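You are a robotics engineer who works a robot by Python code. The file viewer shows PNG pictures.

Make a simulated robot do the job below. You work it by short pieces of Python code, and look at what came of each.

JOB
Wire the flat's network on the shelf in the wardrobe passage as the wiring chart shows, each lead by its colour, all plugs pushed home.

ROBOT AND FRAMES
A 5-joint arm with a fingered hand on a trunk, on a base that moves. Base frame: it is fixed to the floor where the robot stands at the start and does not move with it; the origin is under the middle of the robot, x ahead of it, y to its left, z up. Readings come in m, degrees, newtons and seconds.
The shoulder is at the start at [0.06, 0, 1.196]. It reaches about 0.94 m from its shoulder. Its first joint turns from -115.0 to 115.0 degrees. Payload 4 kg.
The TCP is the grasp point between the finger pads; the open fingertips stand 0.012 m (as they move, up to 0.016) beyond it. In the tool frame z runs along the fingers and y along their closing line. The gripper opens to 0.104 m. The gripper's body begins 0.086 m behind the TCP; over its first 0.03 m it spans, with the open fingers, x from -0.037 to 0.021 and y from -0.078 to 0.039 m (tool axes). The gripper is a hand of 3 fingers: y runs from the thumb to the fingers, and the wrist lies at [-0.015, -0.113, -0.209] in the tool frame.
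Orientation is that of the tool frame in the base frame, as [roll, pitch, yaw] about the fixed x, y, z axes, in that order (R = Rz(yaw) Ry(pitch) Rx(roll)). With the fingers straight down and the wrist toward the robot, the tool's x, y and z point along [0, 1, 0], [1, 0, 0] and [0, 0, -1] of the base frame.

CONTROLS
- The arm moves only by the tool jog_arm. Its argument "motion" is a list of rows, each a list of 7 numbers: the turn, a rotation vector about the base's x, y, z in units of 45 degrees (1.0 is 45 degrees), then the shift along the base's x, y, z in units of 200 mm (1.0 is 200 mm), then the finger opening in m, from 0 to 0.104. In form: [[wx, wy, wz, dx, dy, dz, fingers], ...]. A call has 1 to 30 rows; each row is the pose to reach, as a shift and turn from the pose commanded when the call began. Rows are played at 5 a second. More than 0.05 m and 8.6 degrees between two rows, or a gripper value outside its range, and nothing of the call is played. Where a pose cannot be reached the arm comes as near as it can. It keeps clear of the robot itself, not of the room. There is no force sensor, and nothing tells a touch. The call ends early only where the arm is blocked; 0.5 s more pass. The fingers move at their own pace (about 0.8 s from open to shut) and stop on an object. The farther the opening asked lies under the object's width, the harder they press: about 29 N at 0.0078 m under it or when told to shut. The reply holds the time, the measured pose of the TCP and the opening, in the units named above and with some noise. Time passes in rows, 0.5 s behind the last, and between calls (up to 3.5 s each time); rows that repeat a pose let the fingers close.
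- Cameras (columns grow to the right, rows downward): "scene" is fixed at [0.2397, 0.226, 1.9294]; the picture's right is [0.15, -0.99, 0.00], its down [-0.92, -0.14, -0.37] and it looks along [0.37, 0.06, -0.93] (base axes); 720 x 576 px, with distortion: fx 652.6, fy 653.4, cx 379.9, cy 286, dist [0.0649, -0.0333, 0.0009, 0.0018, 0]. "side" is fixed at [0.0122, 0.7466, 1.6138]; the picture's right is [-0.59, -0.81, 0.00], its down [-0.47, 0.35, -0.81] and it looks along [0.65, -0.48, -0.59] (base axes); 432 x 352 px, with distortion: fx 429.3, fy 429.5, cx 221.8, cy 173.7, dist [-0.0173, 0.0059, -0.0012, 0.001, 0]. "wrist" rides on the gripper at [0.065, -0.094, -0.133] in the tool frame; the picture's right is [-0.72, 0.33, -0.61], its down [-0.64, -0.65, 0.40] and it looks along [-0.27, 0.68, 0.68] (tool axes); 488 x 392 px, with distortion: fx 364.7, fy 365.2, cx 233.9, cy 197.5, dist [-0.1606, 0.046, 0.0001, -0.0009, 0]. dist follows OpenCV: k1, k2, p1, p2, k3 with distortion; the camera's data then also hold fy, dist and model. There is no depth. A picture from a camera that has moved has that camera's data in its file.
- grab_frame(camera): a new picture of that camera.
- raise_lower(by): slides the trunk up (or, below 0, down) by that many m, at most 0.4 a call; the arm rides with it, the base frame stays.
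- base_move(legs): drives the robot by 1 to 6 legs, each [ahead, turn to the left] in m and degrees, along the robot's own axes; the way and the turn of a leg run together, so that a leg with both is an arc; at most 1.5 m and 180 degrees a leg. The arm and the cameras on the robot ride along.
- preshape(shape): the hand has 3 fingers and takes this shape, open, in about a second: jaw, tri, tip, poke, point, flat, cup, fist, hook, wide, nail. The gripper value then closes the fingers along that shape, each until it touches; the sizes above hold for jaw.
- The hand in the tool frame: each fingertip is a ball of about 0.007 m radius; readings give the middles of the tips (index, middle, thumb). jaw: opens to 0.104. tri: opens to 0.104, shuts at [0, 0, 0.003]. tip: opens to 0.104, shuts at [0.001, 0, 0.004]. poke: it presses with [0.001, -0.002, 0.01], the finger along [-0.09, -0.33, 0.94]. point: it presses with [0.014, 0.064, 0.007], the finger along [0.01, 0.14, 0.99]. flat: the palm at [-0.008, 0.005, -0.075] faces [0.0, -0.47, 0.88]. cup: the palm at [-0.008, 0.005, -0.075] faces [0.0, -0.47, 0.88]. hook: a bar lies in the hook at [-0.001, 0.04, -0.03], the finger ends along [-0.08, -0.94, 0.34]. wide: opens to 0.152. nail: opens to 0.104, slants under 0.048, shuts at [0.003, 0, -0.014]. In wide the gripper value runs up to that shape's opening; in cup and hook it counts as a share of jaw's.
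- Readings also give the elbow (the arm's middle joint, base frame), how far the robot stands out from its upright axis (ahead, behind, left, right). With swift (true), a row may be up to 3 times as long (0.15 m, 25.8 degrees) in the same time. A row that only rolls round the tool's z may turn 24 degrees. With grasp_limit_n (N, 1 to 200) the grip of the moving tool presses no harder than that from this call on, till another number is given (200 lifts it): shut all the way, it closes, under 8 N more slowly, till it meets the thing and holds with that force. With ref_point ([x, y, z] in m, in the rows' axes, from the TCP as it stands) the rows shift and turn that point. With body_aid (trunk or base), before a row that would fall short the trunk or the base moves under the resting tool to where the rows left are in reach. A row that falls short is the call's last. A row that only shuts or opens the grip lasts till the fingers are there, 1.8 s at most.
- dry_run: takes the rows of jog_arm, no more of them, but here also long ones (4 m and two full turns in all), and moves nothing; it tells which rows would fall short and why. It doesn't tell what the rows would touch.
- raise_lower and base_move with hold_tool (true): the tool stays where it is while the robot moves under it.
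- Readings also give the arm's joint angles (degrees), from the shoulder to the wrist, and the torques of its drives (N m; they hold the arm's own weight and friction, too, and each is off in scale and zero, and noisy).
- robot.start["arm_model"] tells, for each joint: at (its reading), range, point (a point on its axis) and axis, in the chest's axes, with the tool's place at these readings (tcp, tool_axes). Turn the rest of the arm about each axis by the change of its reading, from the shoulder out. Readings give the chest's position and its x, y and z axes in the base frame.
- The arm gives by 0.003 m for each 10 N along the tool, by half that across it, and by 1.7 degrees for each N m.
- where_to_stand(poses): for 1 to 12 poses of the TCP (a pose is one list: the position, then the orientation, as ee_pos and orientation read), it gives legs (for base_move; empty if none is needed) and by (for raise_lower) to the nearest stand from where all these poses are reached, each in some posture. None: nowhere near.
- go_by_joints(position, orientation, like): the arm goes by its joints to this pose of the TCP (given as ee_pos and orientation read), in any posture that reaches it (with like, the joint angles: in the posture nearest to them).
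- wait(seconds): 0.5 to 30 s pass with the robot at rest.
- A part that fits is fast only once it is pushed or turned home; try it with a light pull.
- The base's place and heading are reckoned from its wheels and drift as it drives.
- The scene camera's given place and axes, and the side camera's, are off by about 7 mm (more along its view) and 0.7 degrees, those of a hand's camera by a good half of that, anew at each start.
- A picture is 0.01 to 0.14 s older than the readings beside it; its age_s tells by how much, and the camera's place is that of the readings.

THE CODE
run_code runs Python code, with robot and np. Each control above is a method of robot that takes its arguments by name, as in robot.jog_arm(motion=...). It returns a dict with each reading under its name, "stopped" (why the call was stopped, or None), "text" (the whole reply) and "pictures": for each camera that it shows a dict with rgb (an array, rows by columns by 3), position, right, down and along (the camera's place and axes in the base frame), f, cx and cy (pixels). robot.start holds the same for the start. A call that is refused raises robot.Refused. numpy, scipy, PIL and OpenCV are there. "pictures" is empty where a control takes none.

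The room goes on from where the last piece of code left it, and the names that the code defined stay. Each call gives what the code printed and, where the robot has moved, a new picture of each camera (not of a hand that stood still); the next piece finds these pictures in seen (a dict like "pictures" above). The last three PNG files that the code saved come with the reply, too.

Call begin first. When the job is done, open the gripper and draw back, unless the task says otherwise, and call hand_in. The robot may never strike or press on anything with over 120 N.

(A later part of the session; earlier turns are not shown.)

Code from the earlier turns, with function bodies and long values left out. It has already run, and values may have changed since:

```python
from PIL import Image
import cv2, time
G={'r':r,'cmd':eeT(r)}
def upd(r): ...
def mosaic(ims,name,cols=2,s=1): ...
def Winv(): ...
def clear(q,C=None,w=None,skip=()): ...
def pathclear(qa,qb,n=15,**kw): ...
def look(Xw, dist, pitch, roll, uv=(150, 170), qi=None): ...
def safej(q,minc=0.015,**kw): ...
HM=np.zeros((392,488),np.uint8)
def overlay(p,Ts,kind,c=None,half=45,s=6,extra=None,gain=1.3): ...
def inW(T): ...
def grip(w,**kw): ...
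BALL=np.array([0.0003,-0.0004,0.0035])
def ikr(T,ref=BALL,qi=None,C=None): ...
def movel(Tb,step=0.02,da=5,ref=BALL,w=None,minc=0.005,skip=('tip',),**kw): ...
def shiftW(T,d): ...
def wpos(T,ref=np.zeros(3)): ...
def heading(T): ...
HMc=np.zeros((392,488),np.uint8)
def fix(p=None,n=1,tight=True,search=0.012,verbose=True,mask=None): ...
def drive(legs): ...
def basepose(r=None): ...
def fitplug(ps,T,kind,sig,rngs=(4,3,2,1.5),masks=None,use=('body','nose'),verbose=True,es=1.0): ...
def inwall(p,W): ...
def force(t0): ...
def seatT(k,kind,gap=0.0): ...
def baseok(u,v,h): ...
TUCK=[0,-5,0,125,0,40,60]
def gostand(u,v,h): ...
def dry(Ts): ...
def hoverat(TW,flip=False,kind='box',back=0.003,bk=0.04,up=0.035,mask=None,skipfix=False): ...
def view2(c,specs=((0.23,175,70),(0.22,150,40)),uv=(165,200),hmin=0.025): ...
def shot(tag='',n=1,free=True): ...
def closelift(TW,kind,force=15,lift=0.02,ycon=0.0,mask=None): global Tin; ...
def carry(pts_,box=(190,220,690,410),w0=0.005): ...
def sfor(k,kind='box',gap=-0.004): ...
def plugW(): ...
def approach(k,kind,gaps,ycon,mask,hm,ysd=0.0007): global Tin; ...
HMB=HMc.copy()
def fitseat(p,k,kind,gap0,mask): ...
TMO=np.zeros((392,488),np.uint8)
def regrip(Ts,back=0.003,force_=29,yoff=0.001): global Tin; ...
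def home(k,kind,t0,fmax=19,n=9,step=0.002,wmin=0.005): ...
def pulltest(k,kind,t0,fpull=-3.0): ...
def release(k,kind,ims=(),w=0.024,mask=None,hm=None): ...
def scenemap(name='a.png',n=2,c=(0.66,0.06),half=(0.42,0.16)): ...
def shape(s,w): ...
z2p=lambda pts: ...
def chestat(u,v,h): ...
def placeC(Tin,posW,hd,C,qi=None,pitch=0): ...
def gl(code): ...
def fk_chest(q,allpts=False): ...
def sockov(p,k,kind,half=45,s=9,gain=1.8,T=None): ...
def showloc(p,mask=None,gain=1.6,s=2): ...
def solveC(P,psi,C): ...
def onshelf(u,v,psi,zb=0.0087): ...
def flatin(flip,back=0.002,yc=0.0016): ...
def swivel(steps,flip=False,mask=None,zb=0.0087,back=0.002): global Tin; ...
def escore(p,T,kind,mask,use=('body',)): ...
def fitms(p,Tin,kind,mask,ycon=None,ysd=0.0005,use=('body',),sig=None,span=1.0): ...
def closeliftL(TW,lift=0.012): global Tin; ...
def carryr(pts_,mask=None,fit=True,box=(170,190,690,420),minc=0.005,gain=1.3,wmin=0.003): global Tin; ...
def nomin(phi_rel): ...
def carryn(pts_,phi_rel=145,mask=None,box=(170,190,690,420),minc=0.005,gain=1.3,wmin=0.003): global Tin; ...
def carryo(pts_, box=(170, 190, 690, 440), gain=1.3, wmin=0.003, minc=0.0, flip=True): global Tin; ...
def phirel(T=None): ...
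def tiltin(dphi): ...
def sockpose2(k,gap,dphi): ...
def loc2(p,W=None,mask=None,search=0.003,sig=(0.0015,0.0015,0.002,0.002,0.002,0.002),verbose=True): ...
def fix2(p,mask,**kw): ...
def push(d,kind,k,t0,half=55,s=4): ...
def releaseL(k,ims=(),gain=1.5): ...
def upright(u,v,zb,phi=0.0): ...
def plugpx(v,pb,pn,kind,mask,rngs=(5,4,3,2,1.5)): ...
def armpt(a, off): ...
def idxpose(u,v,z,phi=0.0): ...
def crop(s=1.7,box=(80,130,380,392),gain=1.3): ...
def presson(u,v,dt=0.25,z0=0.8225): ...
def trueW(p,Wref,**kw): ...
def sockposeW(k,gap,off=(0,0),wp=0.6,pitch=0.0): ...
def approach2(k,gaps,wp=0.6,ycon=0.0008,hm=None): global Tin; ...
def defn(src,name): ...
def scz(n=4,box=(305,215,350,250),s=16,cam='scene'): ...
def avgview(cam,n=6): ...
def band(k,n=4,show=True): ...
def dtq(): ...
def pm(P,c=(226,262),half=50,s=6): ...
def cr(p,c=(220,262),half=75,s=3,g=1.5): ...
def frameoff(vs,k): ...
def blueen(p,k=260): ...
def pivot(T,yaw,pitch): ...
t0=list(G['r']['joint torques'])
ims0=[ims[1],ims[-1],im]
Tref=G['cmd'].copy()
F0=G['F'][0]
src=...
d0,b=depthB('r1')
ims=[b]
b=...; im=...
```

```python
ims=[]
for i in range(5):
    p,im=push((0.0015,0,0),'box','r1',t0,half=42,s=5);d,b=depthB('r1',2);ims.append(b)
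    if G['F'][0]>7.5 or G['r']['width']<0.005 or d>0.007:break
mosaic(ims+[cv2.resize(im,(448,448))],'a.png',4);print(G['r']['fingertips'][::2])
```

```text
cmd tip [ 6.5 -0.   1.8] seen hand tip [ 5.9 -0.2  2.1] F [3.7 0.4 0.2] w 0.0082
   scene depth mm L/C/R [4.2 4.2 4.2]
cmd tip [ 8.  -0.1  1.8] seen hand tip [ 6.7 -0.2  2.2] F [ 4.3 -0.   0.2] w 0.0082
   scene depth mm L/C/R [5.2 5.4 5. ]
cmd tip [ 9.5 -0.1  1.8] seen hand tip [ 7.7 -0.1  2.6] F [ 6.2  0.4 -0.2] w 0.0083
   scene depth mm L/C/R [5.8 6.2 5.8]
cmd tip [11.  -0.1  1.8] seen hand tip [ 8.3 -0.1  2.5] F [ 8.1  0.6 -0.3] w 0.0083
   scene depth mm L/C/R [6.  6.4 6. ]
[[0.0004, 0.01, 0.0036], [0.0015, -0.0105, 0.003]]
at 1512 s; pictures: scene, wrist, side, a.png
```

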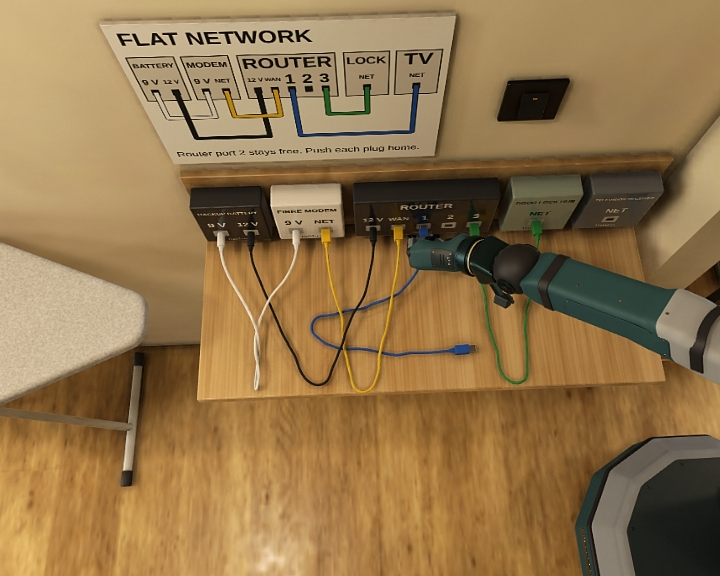

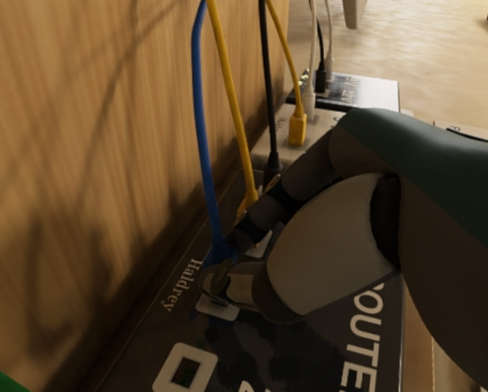

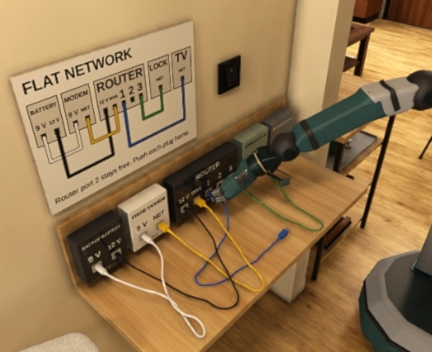

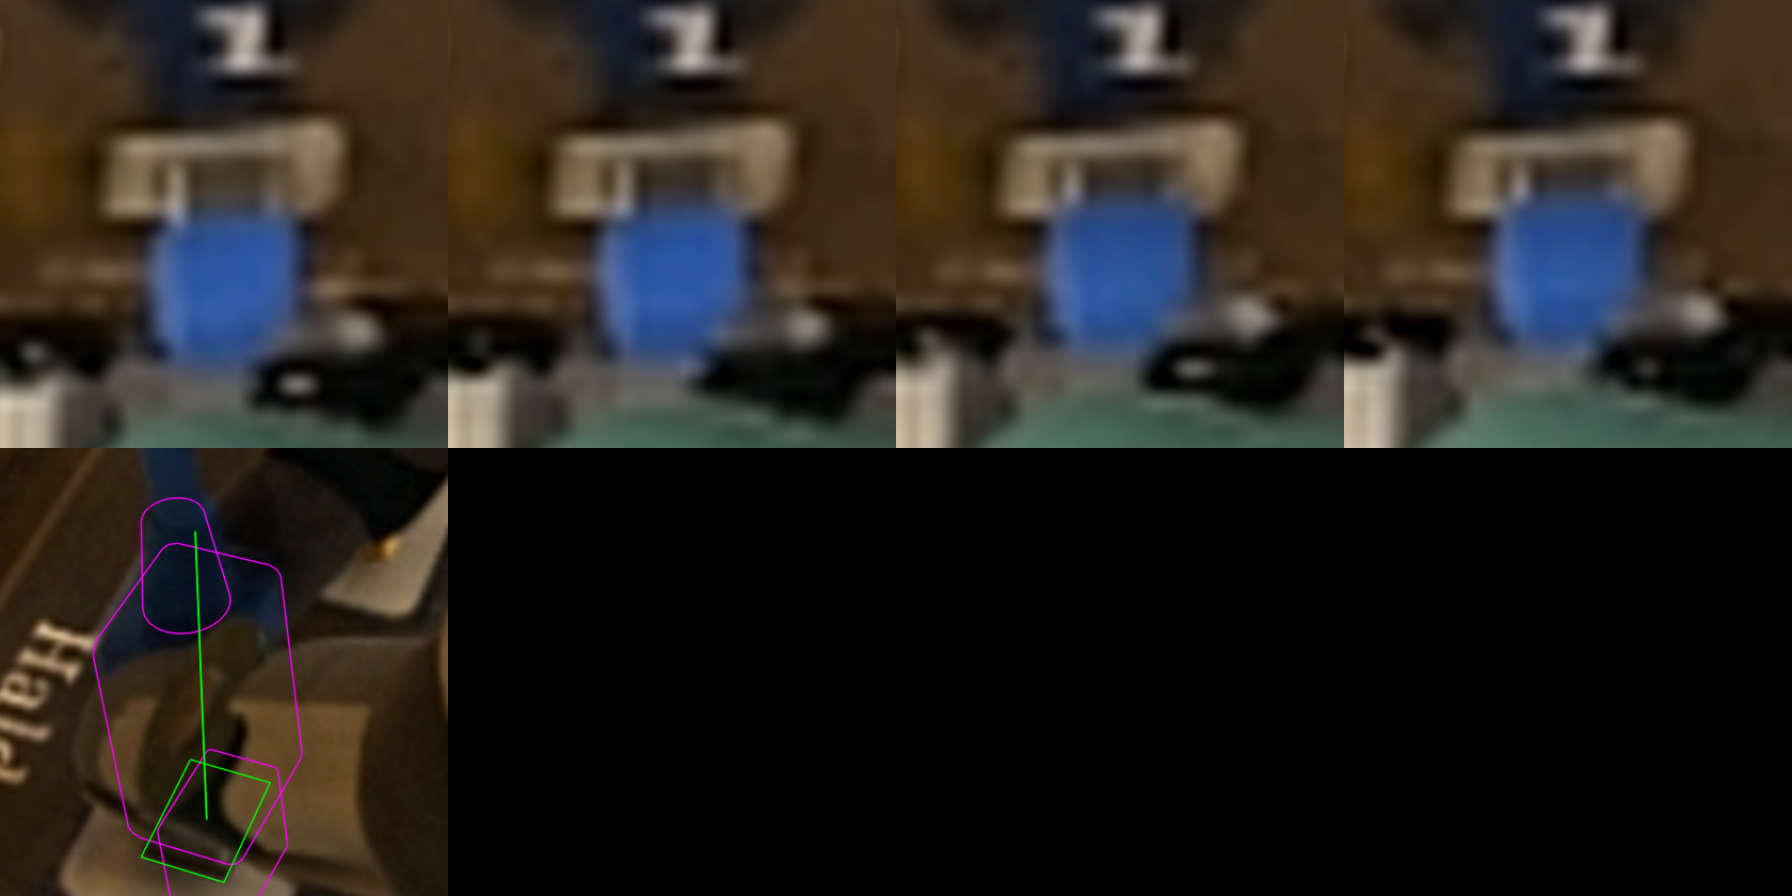

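```python
push((-0.0035,0,0),'box','r1',t0);grip(0.021)
p=fix2(shot('push',2),HMB,search=0.005);d,b=depthB('r1');Ts=seatT('r1','box',0.012-d)
P=(Ts@np.array([-0.0045,0,0,1]))[:3];cur=wpos(G['cmd'],BALL);print('ball-target',((cur-P)*1e3).round(1))
T=rotpose(G['cmd'],(-3,0,-3),P-cur);movel(T,step=0.003,da=2,minc=-0.02)
p=fix2(shot('push',2),HMB,search=0.005);cur=wpos(G['cmd'],BALL);print('ball-target',((cur-P)*1e3).round(1),G['r']['joint angles'])
d,b2=depthB('r1');Tin=np.linalg.inv(Winv()@G['cmd'])@seatT('r1','box',0.012-d)
mosaic([b,b2,sockov(p,'r1','box',half=56,s=4,gain=2.5)],'a.png',3)
```

```text
cmd tip [ 7.5 -0.1  1.8] seen hand tip [ 7.9 -0.2  2.7] F [3.2 0.3 0.4] w 0.0083
loc2 n 10 med px 0.07 rot [ 0.1   0.06 -0.03] shift mm [-0.6 -0.2 -0.1]
   scene depth mm L/C/R [6.  6.8 6.2]
ball-target [-0.5  2.1  0.7]
rot [-3.   6.7 -2.9]
loc2 n 9 med px 0.06 rot [-0.17 -0.04  0.03] shift mm [0.8 0.6 0.3]
ball-target [-0.7 -0.4 -0.1] [40.3, 81.4, 0.0, 28.7, 0.0, 20.0, -57.2]
   scene depth mm L/C/R [6.4 6.6 6.2]
at 1517 s; pictures: scene, wrist, side, a.png
```

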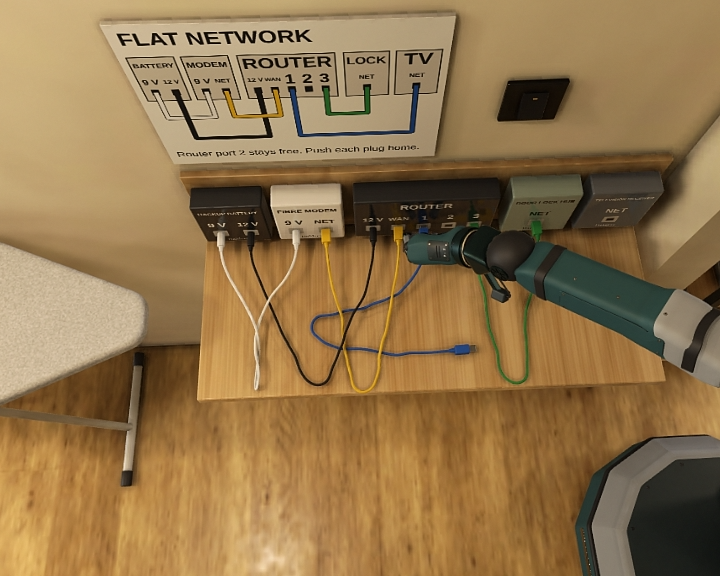

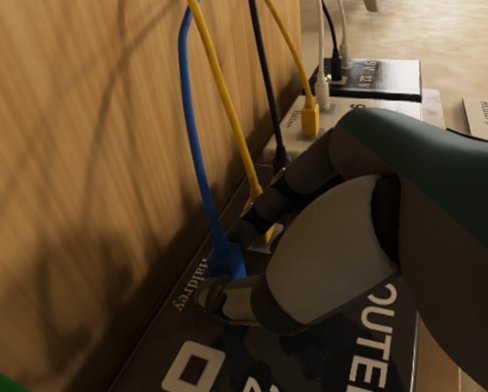

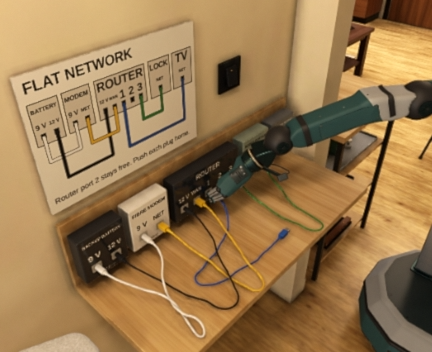

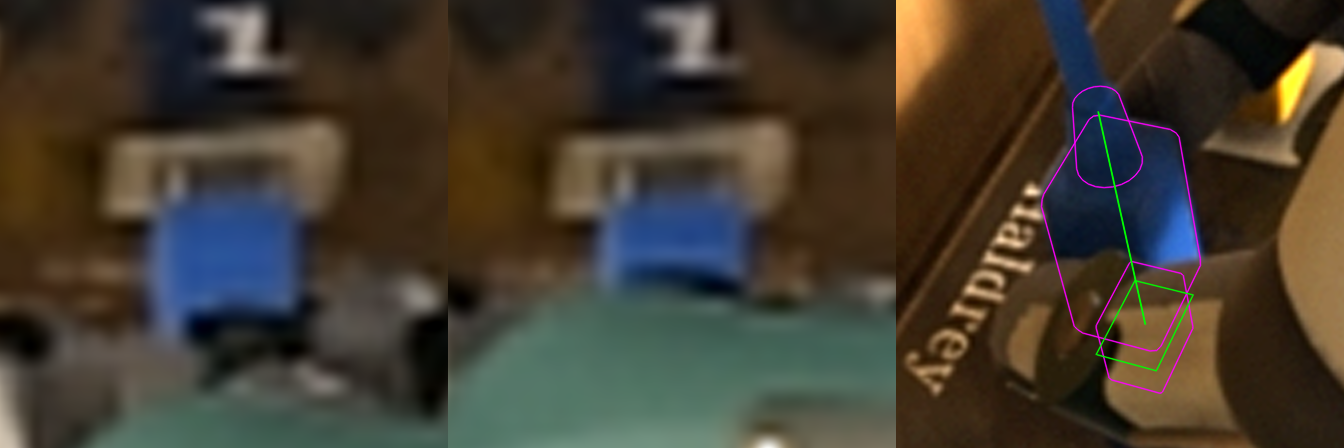

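```python
t0=list(G['r']['joint torques']);grip(0.0,grasp_limit_n=29);upd(robot.wait(seconds=0.5));G['F']=force(t0);print(G['r']['width'],G['r']['fingertips'][::2],G['F'])
print(home2('r1',t0,fmax=17,fend=13,n=10));depthB('r1');print(G['r']['joint angles'])
```

```text
0.01 [[0.0007, 0.0121, 0.0032], [-0.0003, -0.0123, 0.0019]] [-1.  -0.1 -0.3]
cmd tip [ 8.2 -0.  -0.2] seen hand tip [7.4 0.2 0.3] F [ 3.2  0.4 -0.2] w 0.01
cmd tip [ 9.8 -0.1 -0.4] seen hand tip [8.1 0.7 0.2] F [ 6.8  0.7 -0.2] w 0.01
cmd tip [11.4 -0.1 -0.6] seen hand tip [ 8.5  1.  -0.2] F [ 7.4  0.3 -0.8] w 0.01
cmd tip [13.  -0.1 -0.7] seen hand tip [ 9.8  1.1 -0. ] F [ 9.7  0.  -1. ] w 0.0103
cmd tip [14.6 -0.1 -0.9] seen hand tip [10.5  1.3  0.1] F [13.4  1.1 -1.6] w 0.0104
cmd tip [16.2 -0.2 -1.1] seen hand tip [11.6  1.4  0.3] F [14.8  1.6 -1.3] w 0.0102
cmd tip [17.8 -0.2 -1.1] seen hand tip [13.5  1.6  0.6] F [15.7  2.3 -3.1] w 0.0102
cmd tip [19.4 -0.2 -1. ] seen hand tip [14.2  1.5  1.1] F [16.5  3.2 -2.8] w 0.0103
cmd tip [21.  -0.2 -1. ] seen hand tip [14.9  1.5  1.6] F [17.8  3.6 -3.1] w 0.0103
False
   scene depth mm L/C/R [9.4 9.4 8.6]
[40.7, 85.4, 0.0, 21.4, 0.0, 22.2, -57.7]
at 1527 s; pictures: scene, wrist, side, a.png
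```

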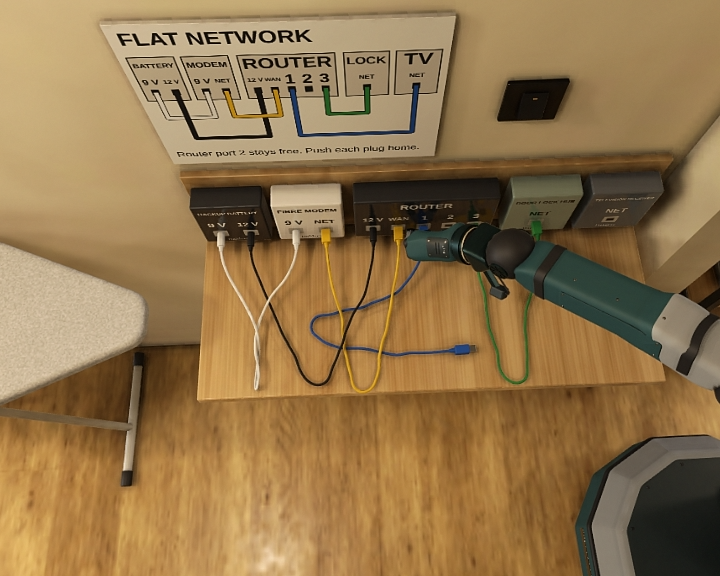

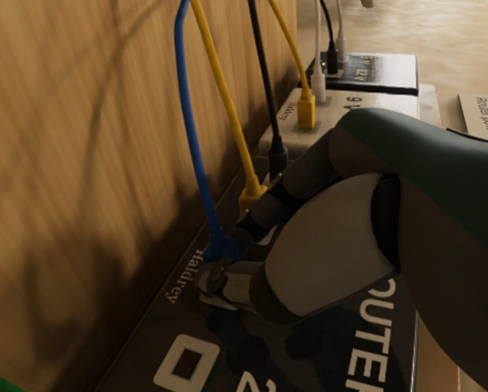

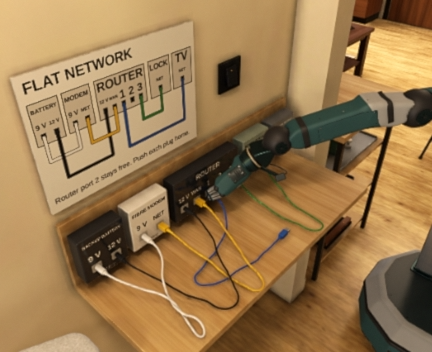

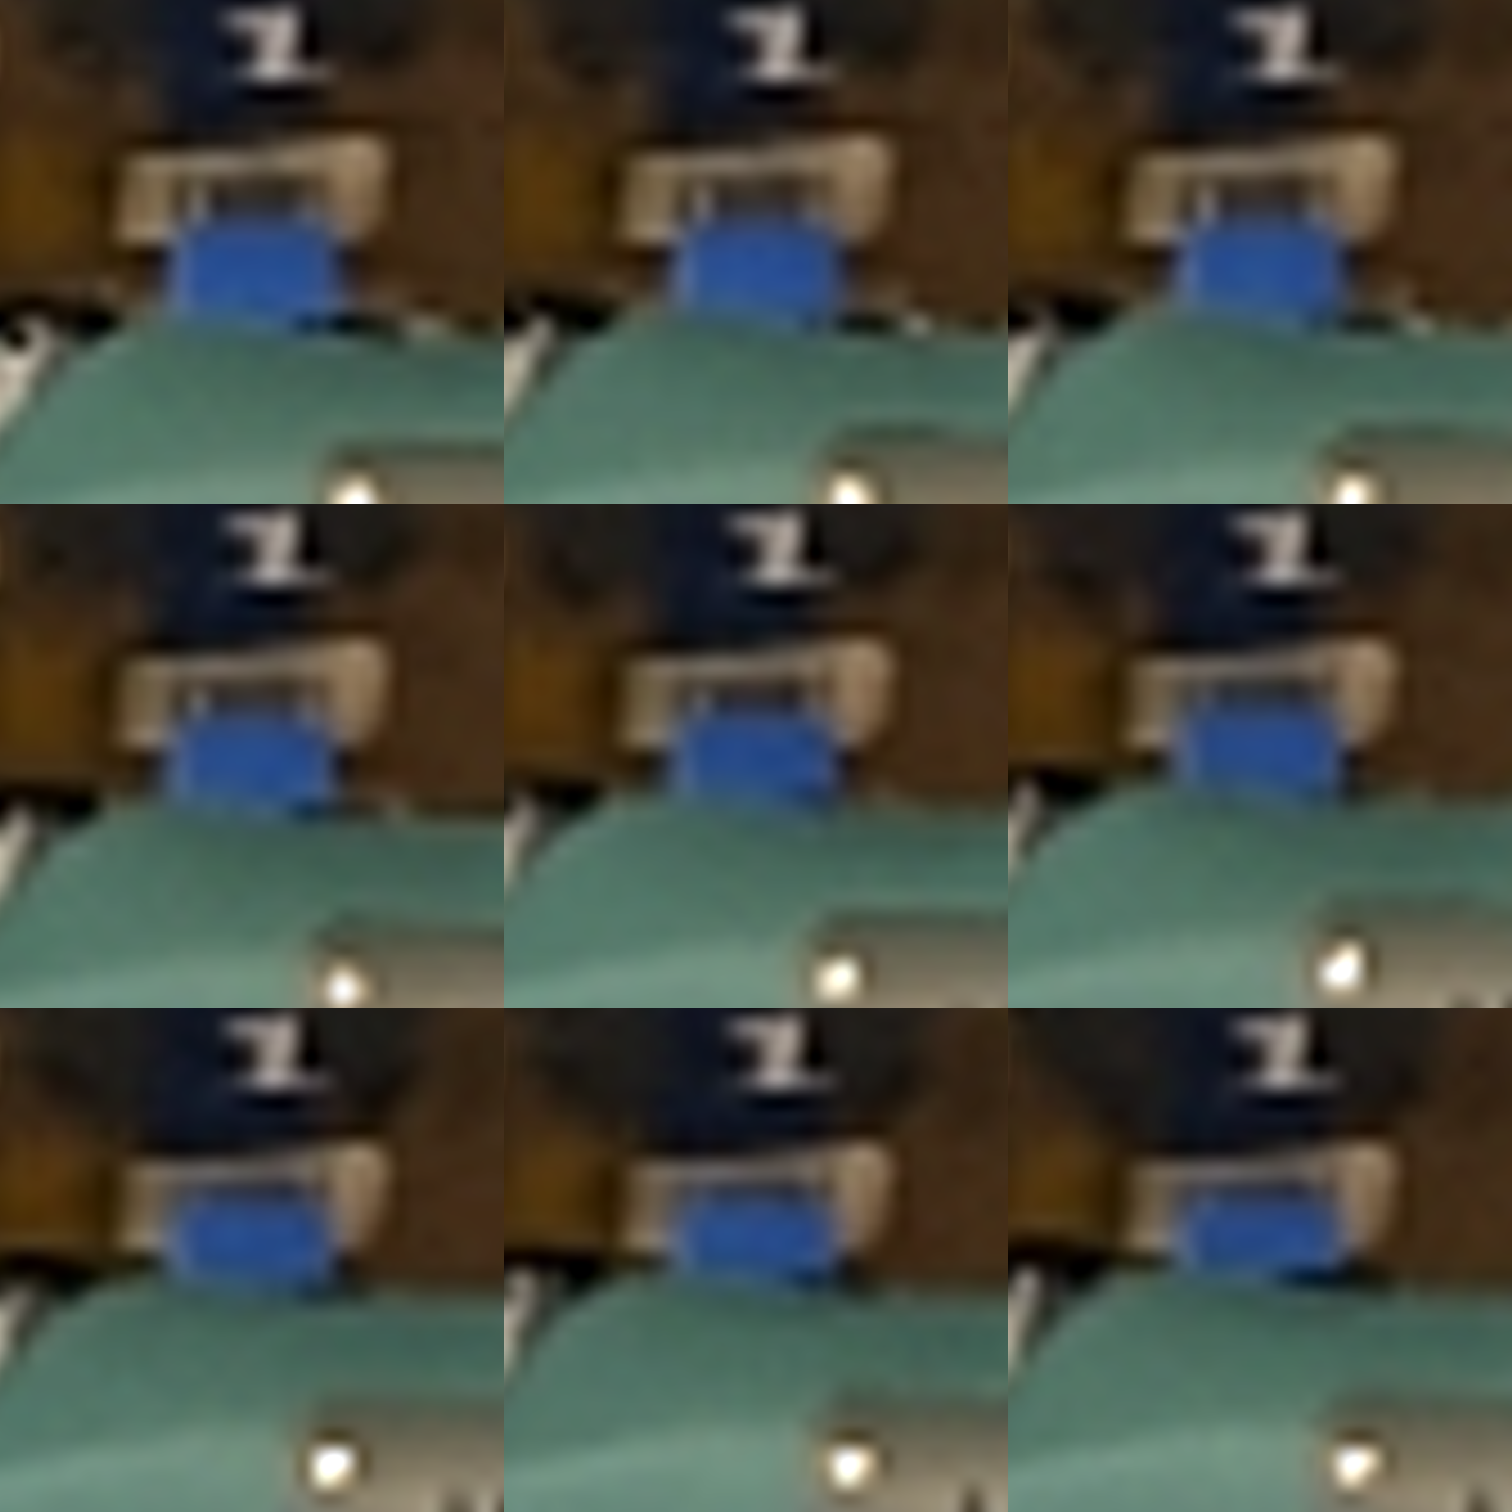

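```python
ims=[]
for d_ in((0,-0.001,0.0008),(0,-0.001,0.0008),(0.001,-0.0003,0.0003)):
    p,im=push(d_,'box','r1',t0,half=42,s=5);d,b=depthB('r1',2);ims.append(b)
    if G['F'][0]>20 or G['r']['width']<0.006:break
mosaic(ims+[cv2.resize(im,(448,448))],'a.png',4);print(G['r']['joint angles'])
```

```text
cmd tip [21.  -1.2 -0.2] seen hand tip [15.1  1.1  1.6] F [17.3  1.1 -2.5] w 0.0104
   scene depth mm L/C/R [9.4 9.4 8.6]
cmd tip [21.  -2.2  0.6] seen hand tip [15.9  0.5  2.3] F [13.  -1.8 -1.8] w 0.0103
   scene depth mm L/C/R [10.4 10.6  9. ]
cmd tip [22.  -2.5  0.9] seen hand tip [15.9  0.5  2.3] F [12.8 -1.9 -1.7] w 0.0103
   scene depth mm L/C/R [10.4 10.8  9.2]
[40.8, 84.0, 0.0, 24.1, 0.0, 20.6, -57.8]
at 1530 s; pictures: scene, wrist, side, a.png
```

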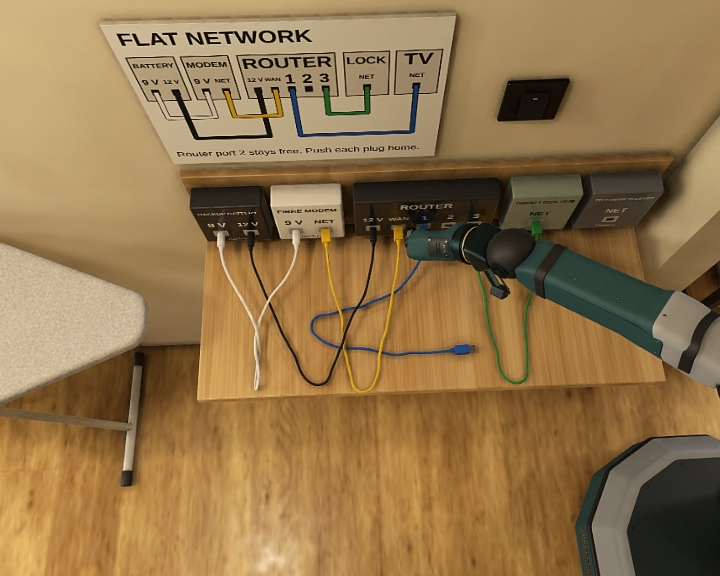

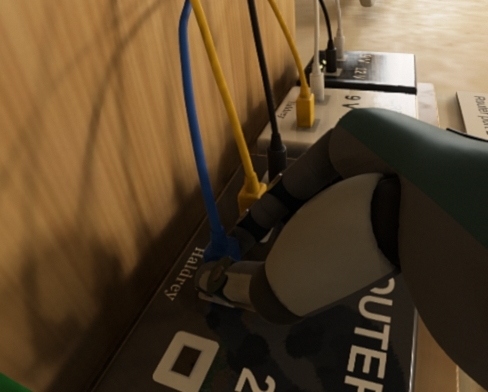

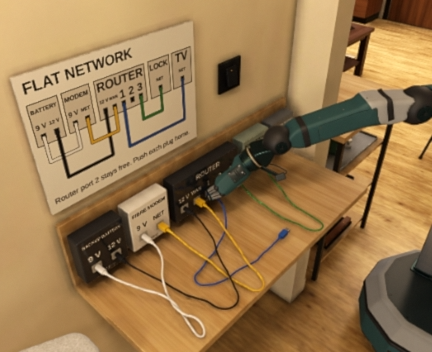

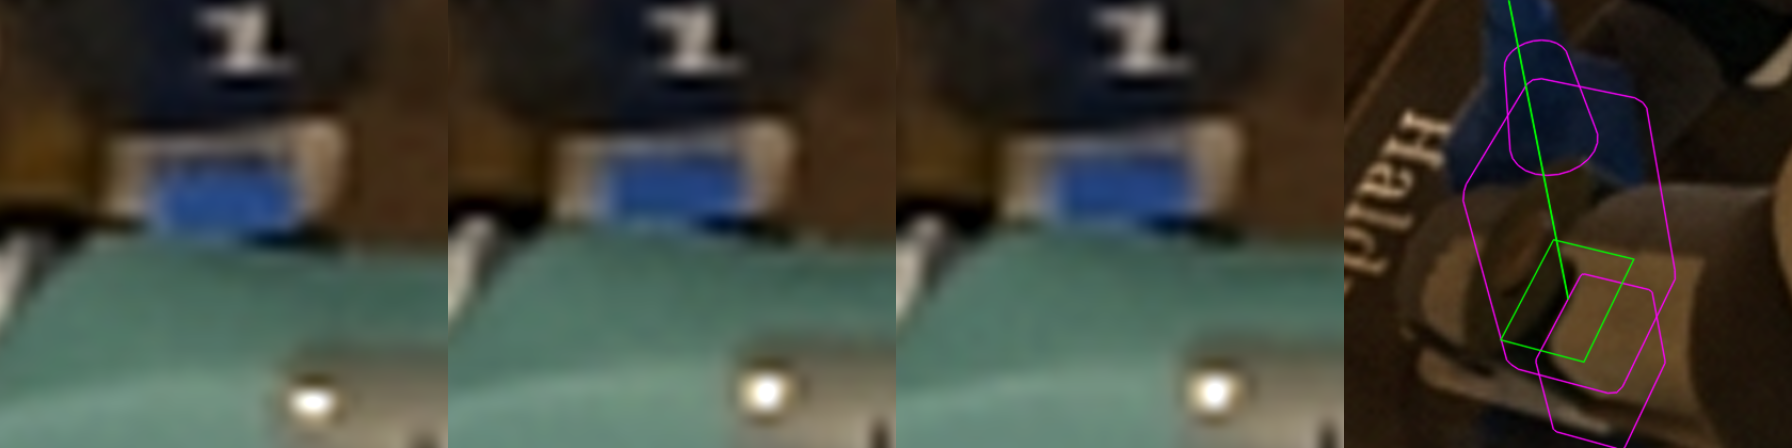

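```python
for d_ in((0.0015,0.0003,0),(0.0012,0,0)):
    p,im=push(d_,'box','r1',t0,half=42,s=5);d,b=depthB('r1',2)
    if G['F'][0]>16.5 or G['r']['width']<0.006:break
ims=pulltest('r1','box',t0,-2.8);d,b=depthB('r1',2)
releaseB('r1',ims+[cv2.resize(b,(450,450))])
```

```text
cmd tip [23.5 -2.3  0.9] seen hand tip [16.7  0.9  2.8] F [16.6  0.5 -1.6] w 0.0104
   scene depth mm L/C/R [10.8 10.8 10.8]
cmd tip [16.  -2.1  0.8] seen hand tip [14.7 -0.6  1.8] F [ 2.  -2.5 -1.5] w 0.0102
cmd tip [14.8 -2.1  0.8] seen hand tip [14.4 -0.7  1.8] F [ 0.5 -2.4 -1.5] w 0.0102
cmd tip [13.6 -2.1  0.8] seen hand tip [14.  -1.2  1.3] F [-3.6 -3.2 -1.9] w 0.0101
   scene depth mm L/C/R [10.  10.4 10.2]
loc2 n 15 med px 0.08 rot [-0.16  0.08  0.09] shift mm [-0.6  0.1  0.6]
fit n 32 med px 0.15 d deg [ 0.  -1.  -0.1] mm [-0.97 -0.1  -0.12]
gap mm 0.98 off [-0.1  0.1] rpy [ 0.  -1.  -0.1]
at 1539 s; pictures: scene, wrist, side, a.png
```

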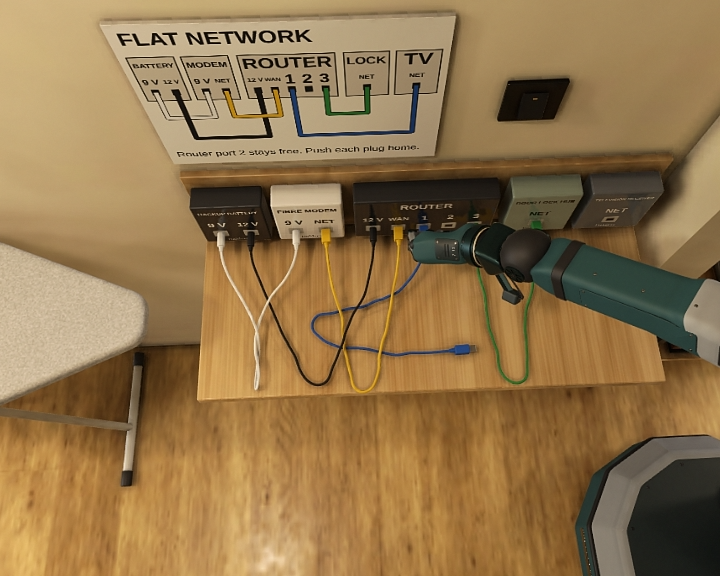

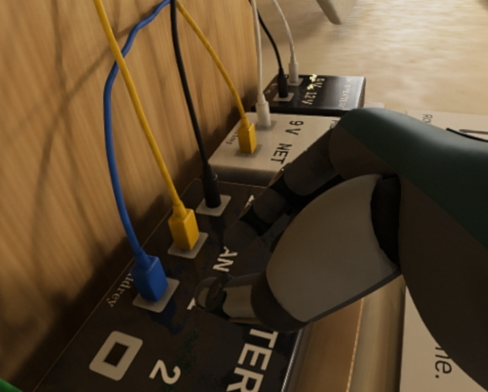

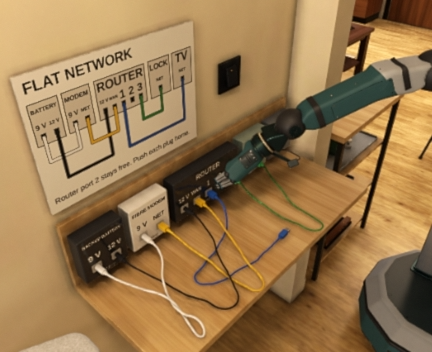

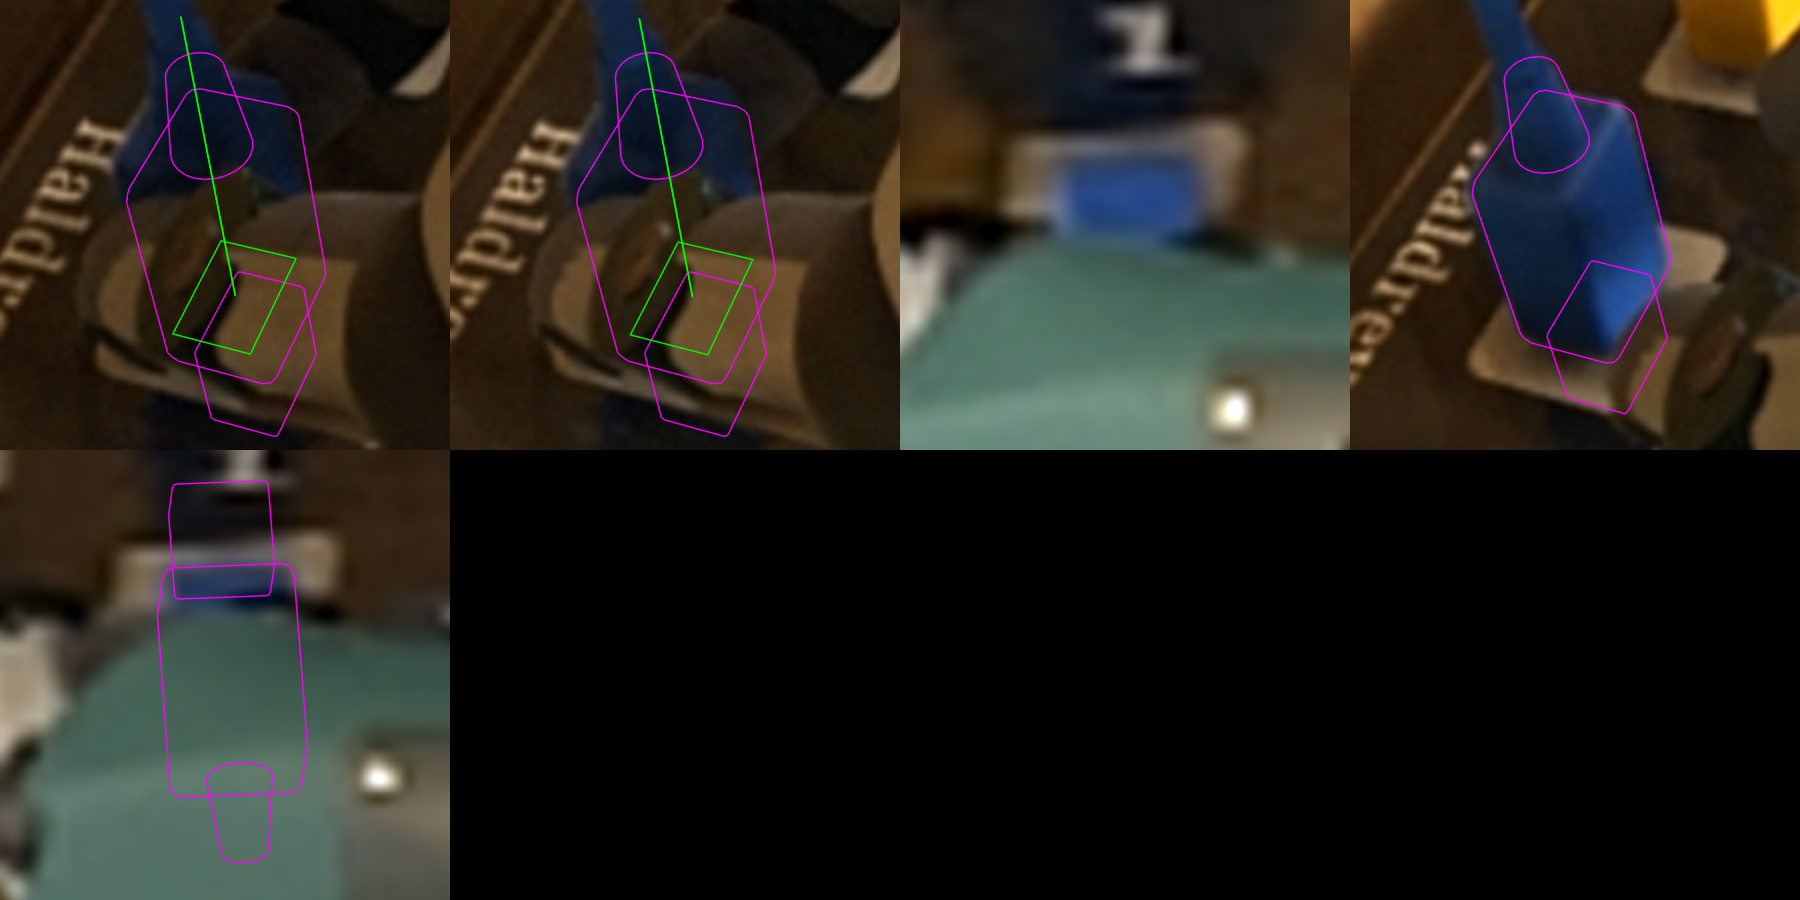

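```python
movel(shiftW(G['cmd'],(-0.05,-0.04,0.05)),step=0.015,minc=0.0)
q=np.array(TUCK,float);q[0]=45;print(pathclear(G['r']['joint angles'],q));safej(q,0.01)
print(clear(q),[round(baseok(0.231,vv,91.0),3) for vv in(-0.6,-0.5,-0.4)])
drive([[0.255,0]])
q,e=look((0.71,0.0,0.84),0.30,140,60,uv=(130,190));print(q.round(1),clear(q));safej(q,0.02)
p=fix(n=3,mask=HMc|HM,tight=False,search=0.02);v=inwall(p,G['W']);print(basepose())
for k in('rW','r1','r3'):fitseat(p,k,'box',0.0,HMc)
vs=scenemap('a.png')
Image.fromarray(cv2.resize(p['rgb'],None,fx=2.5,fy=2.5,interpolation=cv2.INTER_CUBIC)).save('b.png')
```

```text
(0.0864, 'tip-boxes')
(0.1421, 'fore-rack') [np.float64(0.006), np.float64(0.006), np.float64(0.006)]
base [ 0.2288 -0.3844 91.1185]
[ 64.1  21.1   0.  139.4   0.  -20.5  60. ] (0.101, 'tip-shelf')
loc n 11 rms px 0.05 rot [ 0.08 -0.01 -0.24] shift mm [ 1.  -0.4 -1.9] 
(np.float64(0.22902744839974784), np.float64(-0.385465866852634), np.float64(91.35671009666835))
fit n 47 med px 0.12 d deg [ 0.  -0.4 -0.3] mm [-0.83  0.2   0.19]
gap mm 0.83 off [0.1 0.3] rpy [ 0.1 -0.4 -0.3]
fit n 47 med px 0.11 d deg [-0.1 -0.6 -0.3] mm [-0.75 -0.   -0.  ]
gap mm 0.75 off [-0.1  0.1] rpy [-0.1 -0.6 -0.3]
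fit n 50 med px 0.15 d deg [ 0.   0.2 -0.1] mm [-0.05  0.16  0.04]
gap mm 0.06 off [ 0.1 -0. ] rpy [ 0.   0.2 -0.1]
at 1550 s; pictures: scene, wrist, side, a.png, b.png
```

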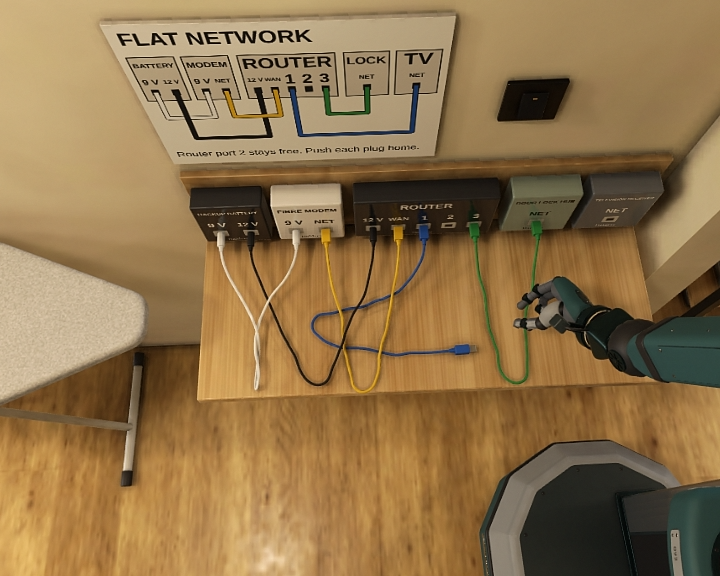

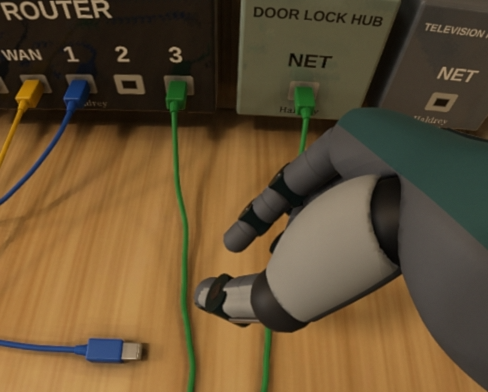

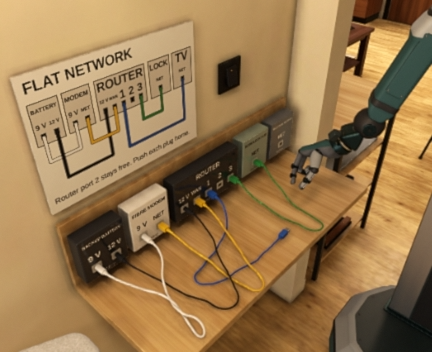

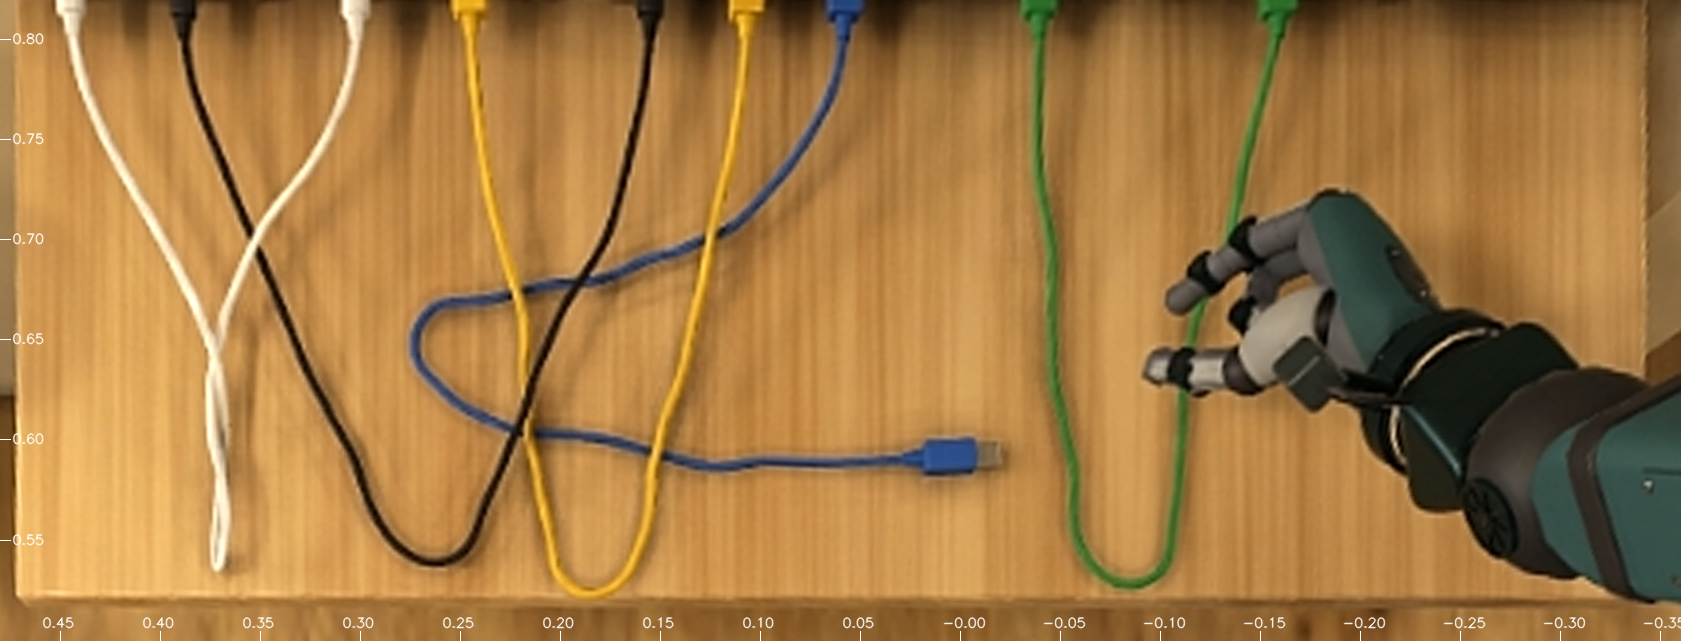

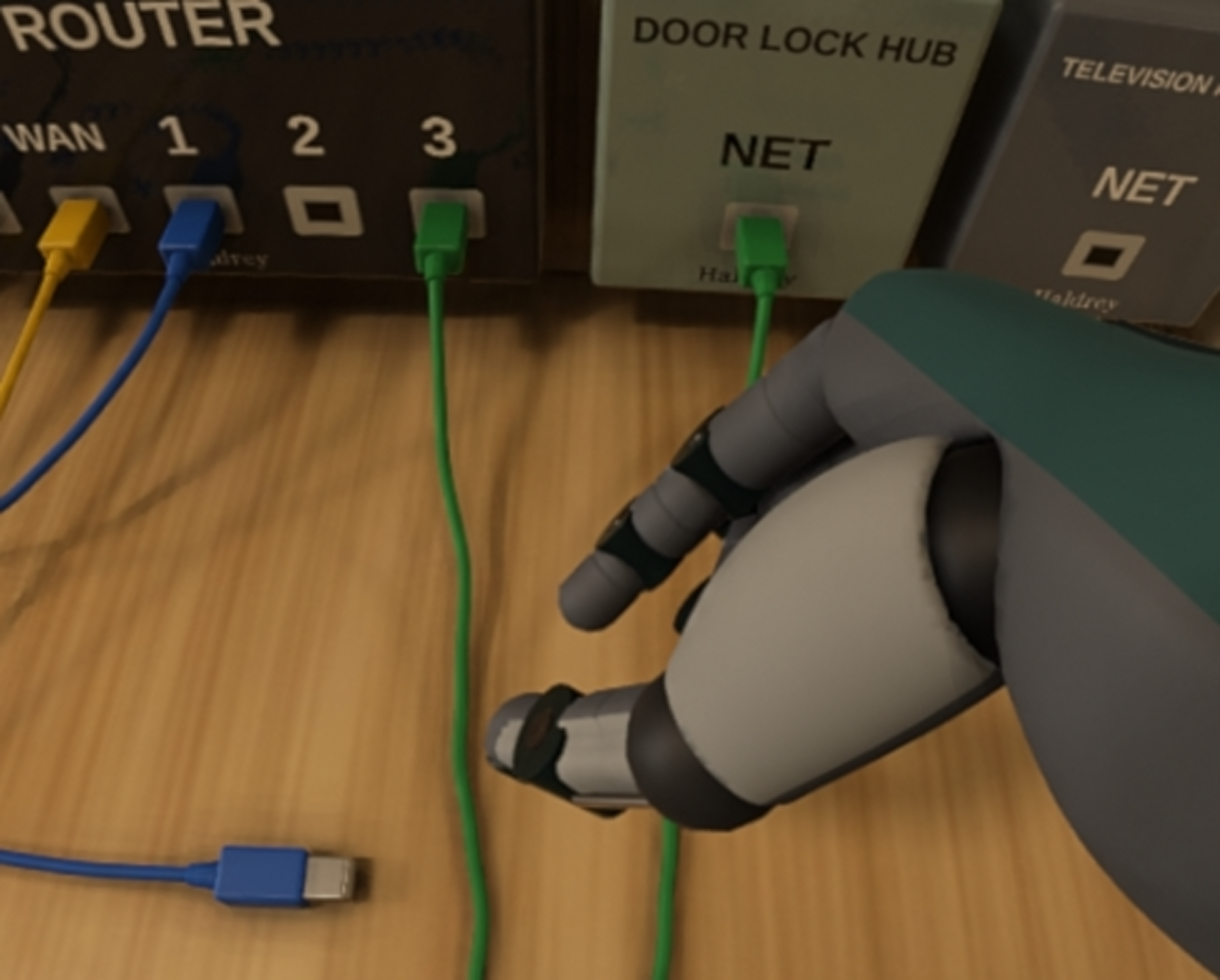

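```python
TW=plugpx(v,(105,350),(132,352),'box',HMc)
drive([[0.035,0]]);grip(0.026,grasp_limit_n=4)
c=(TW@np.array([-0.003,0,0,1]))[:3];hd=heading(G['W']@TW)+2
T,phi=onshelf(c[0],c[1]-0.015,180+hd,0.09);q,M,ep,eo=ikr(T);print(phi,q.round(1),ep,eo,clear(q));safej(q,0.02)
ims=[]
for zb in(0.045,0.02):
    T,phi=onshelf(c[0],c[1]-(zb-0.01)*0.3,180+hd,zb);movel(T,step=0.01,minc=-0.02);p=fix2(shot('fix',2),HMc,search=0.005,sig=(0.0015,0.0015,0.004,0.004,0.004,0.002));v=inwall(p,G['W'])
    T2=fitplug(v,TW,'box',[1e-4,0.005,0.03,0.002,0.002,0.0005],masks=[TMO],use=('body',),rngs=(5,4,3,2,1.5));print(inW(G['W']@T2),G['r']['joint angles']);ims.append(overlay(v,[TW,T2],'box',half=70,s=4,gain=1.5))
mosaic(ims,'a.png',3)
```

```text
fit n 80 med px 0.23 d deg [ 0.  -0.   1.7] mm [ 0.86 -0.39 -0.01]
uvz [0.5911 0.0054 0.8063] rpy [ -0.   -0.  -87.9]
base [ 0.2275 -0.3493 91.3929]
24.93683596160785 [ 58.   25.1   0.  139.    0.  -27.6  37.8] 2.4757268567826894e-09 0.003913442805059748 (0.0833, 'tip-shelf')
loc2 n 22 med px 0.05 rot [-0.02 -0.01 -0.02] shift mm [-0.1 -0.   1.4]
fit n 38 med px 0.20 d deg [ 0.  -0.  -0.1] mm [ 0.17 -0.21 -0.13]
uvz [0.5909 0.0052 0.8062] rpy [ -0.  -0. -88.] [57.4, 34.6, 0.0, 137.0, 0.0, -35.3, 38.4]
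loc2 n 15 med px 0.05 rot [-0.06  0.01  0.06] shift mm [ 0.2 -1.2 -0.5]
fit n 43 med px 0.11 d deg [ 0.  -0.   0.4] mm [-0.2  -0.01 -0.05]
uvz [0.5911 0.0056 0.8062] rpy [ -0.   -0.  -87.5] [56.6, 39.6, 0.0, 135.2, 0.0, -39.1, 39.5]
at 1557 s; pictures: scene, wrist, side, a.png
```

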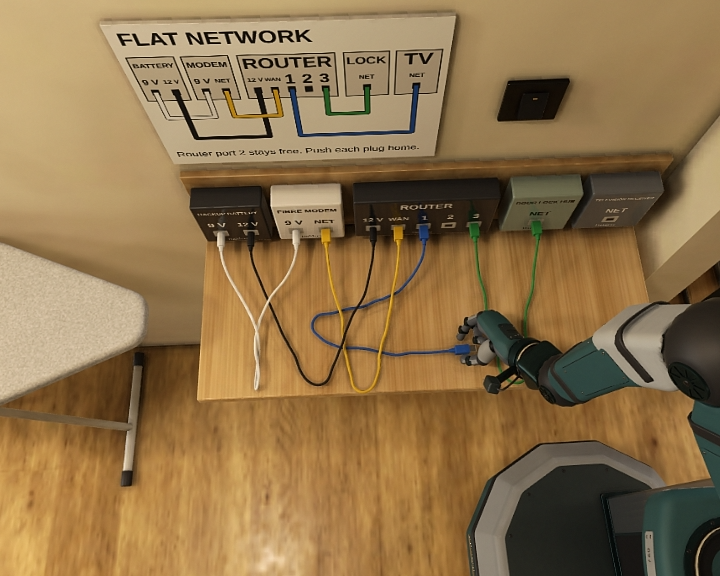

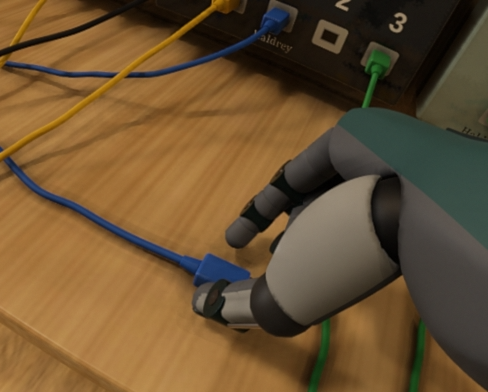

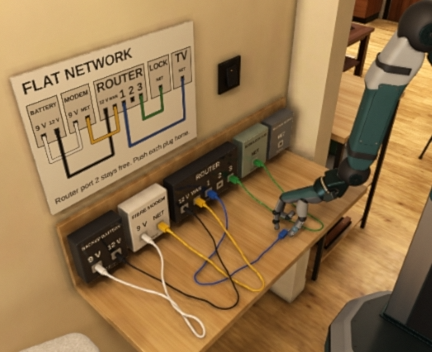

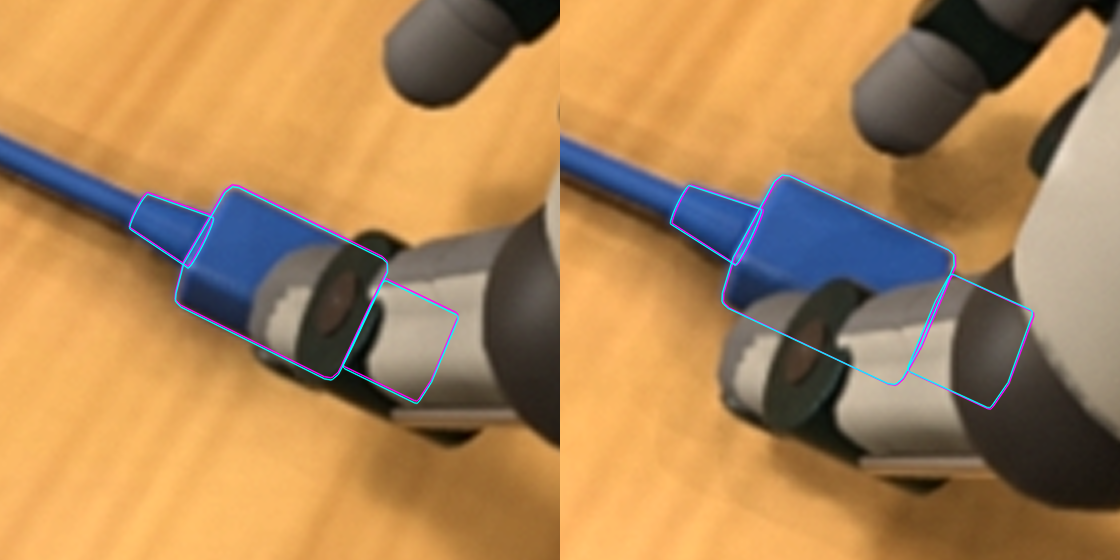

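```python
tq=np.array(G['r']['joint torques']);TW=T2;c=(TW@np.array([-0.002,0,0,1]))[:3]
for zb in(0.0115,0.0095,0.0087):
    T,phi=onshelf(c[0],c[1],180+hd,zb);movel(T,step=0.005,minc=-0.02);print(zb,dtq())
    if dtq()[5]>0.15:break
grip(0.0,grasp_limit_n=4);upd(robot.wait(seconds=0.7));print(G['r']['width'],G['r']['fingertips'][::2],dtq());ims=[cr(shot('push'))]
grip(0.0,grasp_limit_n=14);print(G['r']['width'],G['r']['fingertips'][::2])
movel(shiftW(G['cmd'],(0,0,0.028)),step=0.007,minc=-0.02);print(G['r']['width'],G['r']['fingertips'][::2]);ims.append(cr(shot('push')))
mosaic(ims,'a.png',2)
```

```text
0.0115 [-0.63  0.87 -0.01  0.66  0.   -0.01  0.01]
0.0095 [-0.59  0.63  0.1   0.56 -0.03  0.27 -0.01]
0.0096 [[0.0008, 0.0132, 0.0037], [0.0007, -0.0154, 0.0035]] [ 0.22  0.81 -0.03  0.54 -0.04  0.17 -0.05]
0.0115 [[0.0016, 0.0126, 0.0035], [0.0008, -0.0139, 0.0029]]
0.0115 [[-0.0003, 0.0121, 0.0034], [0.0004, -0.0155, 0.0034]]
at 1564 s; pictures: scene, wrist, side, a.png
```

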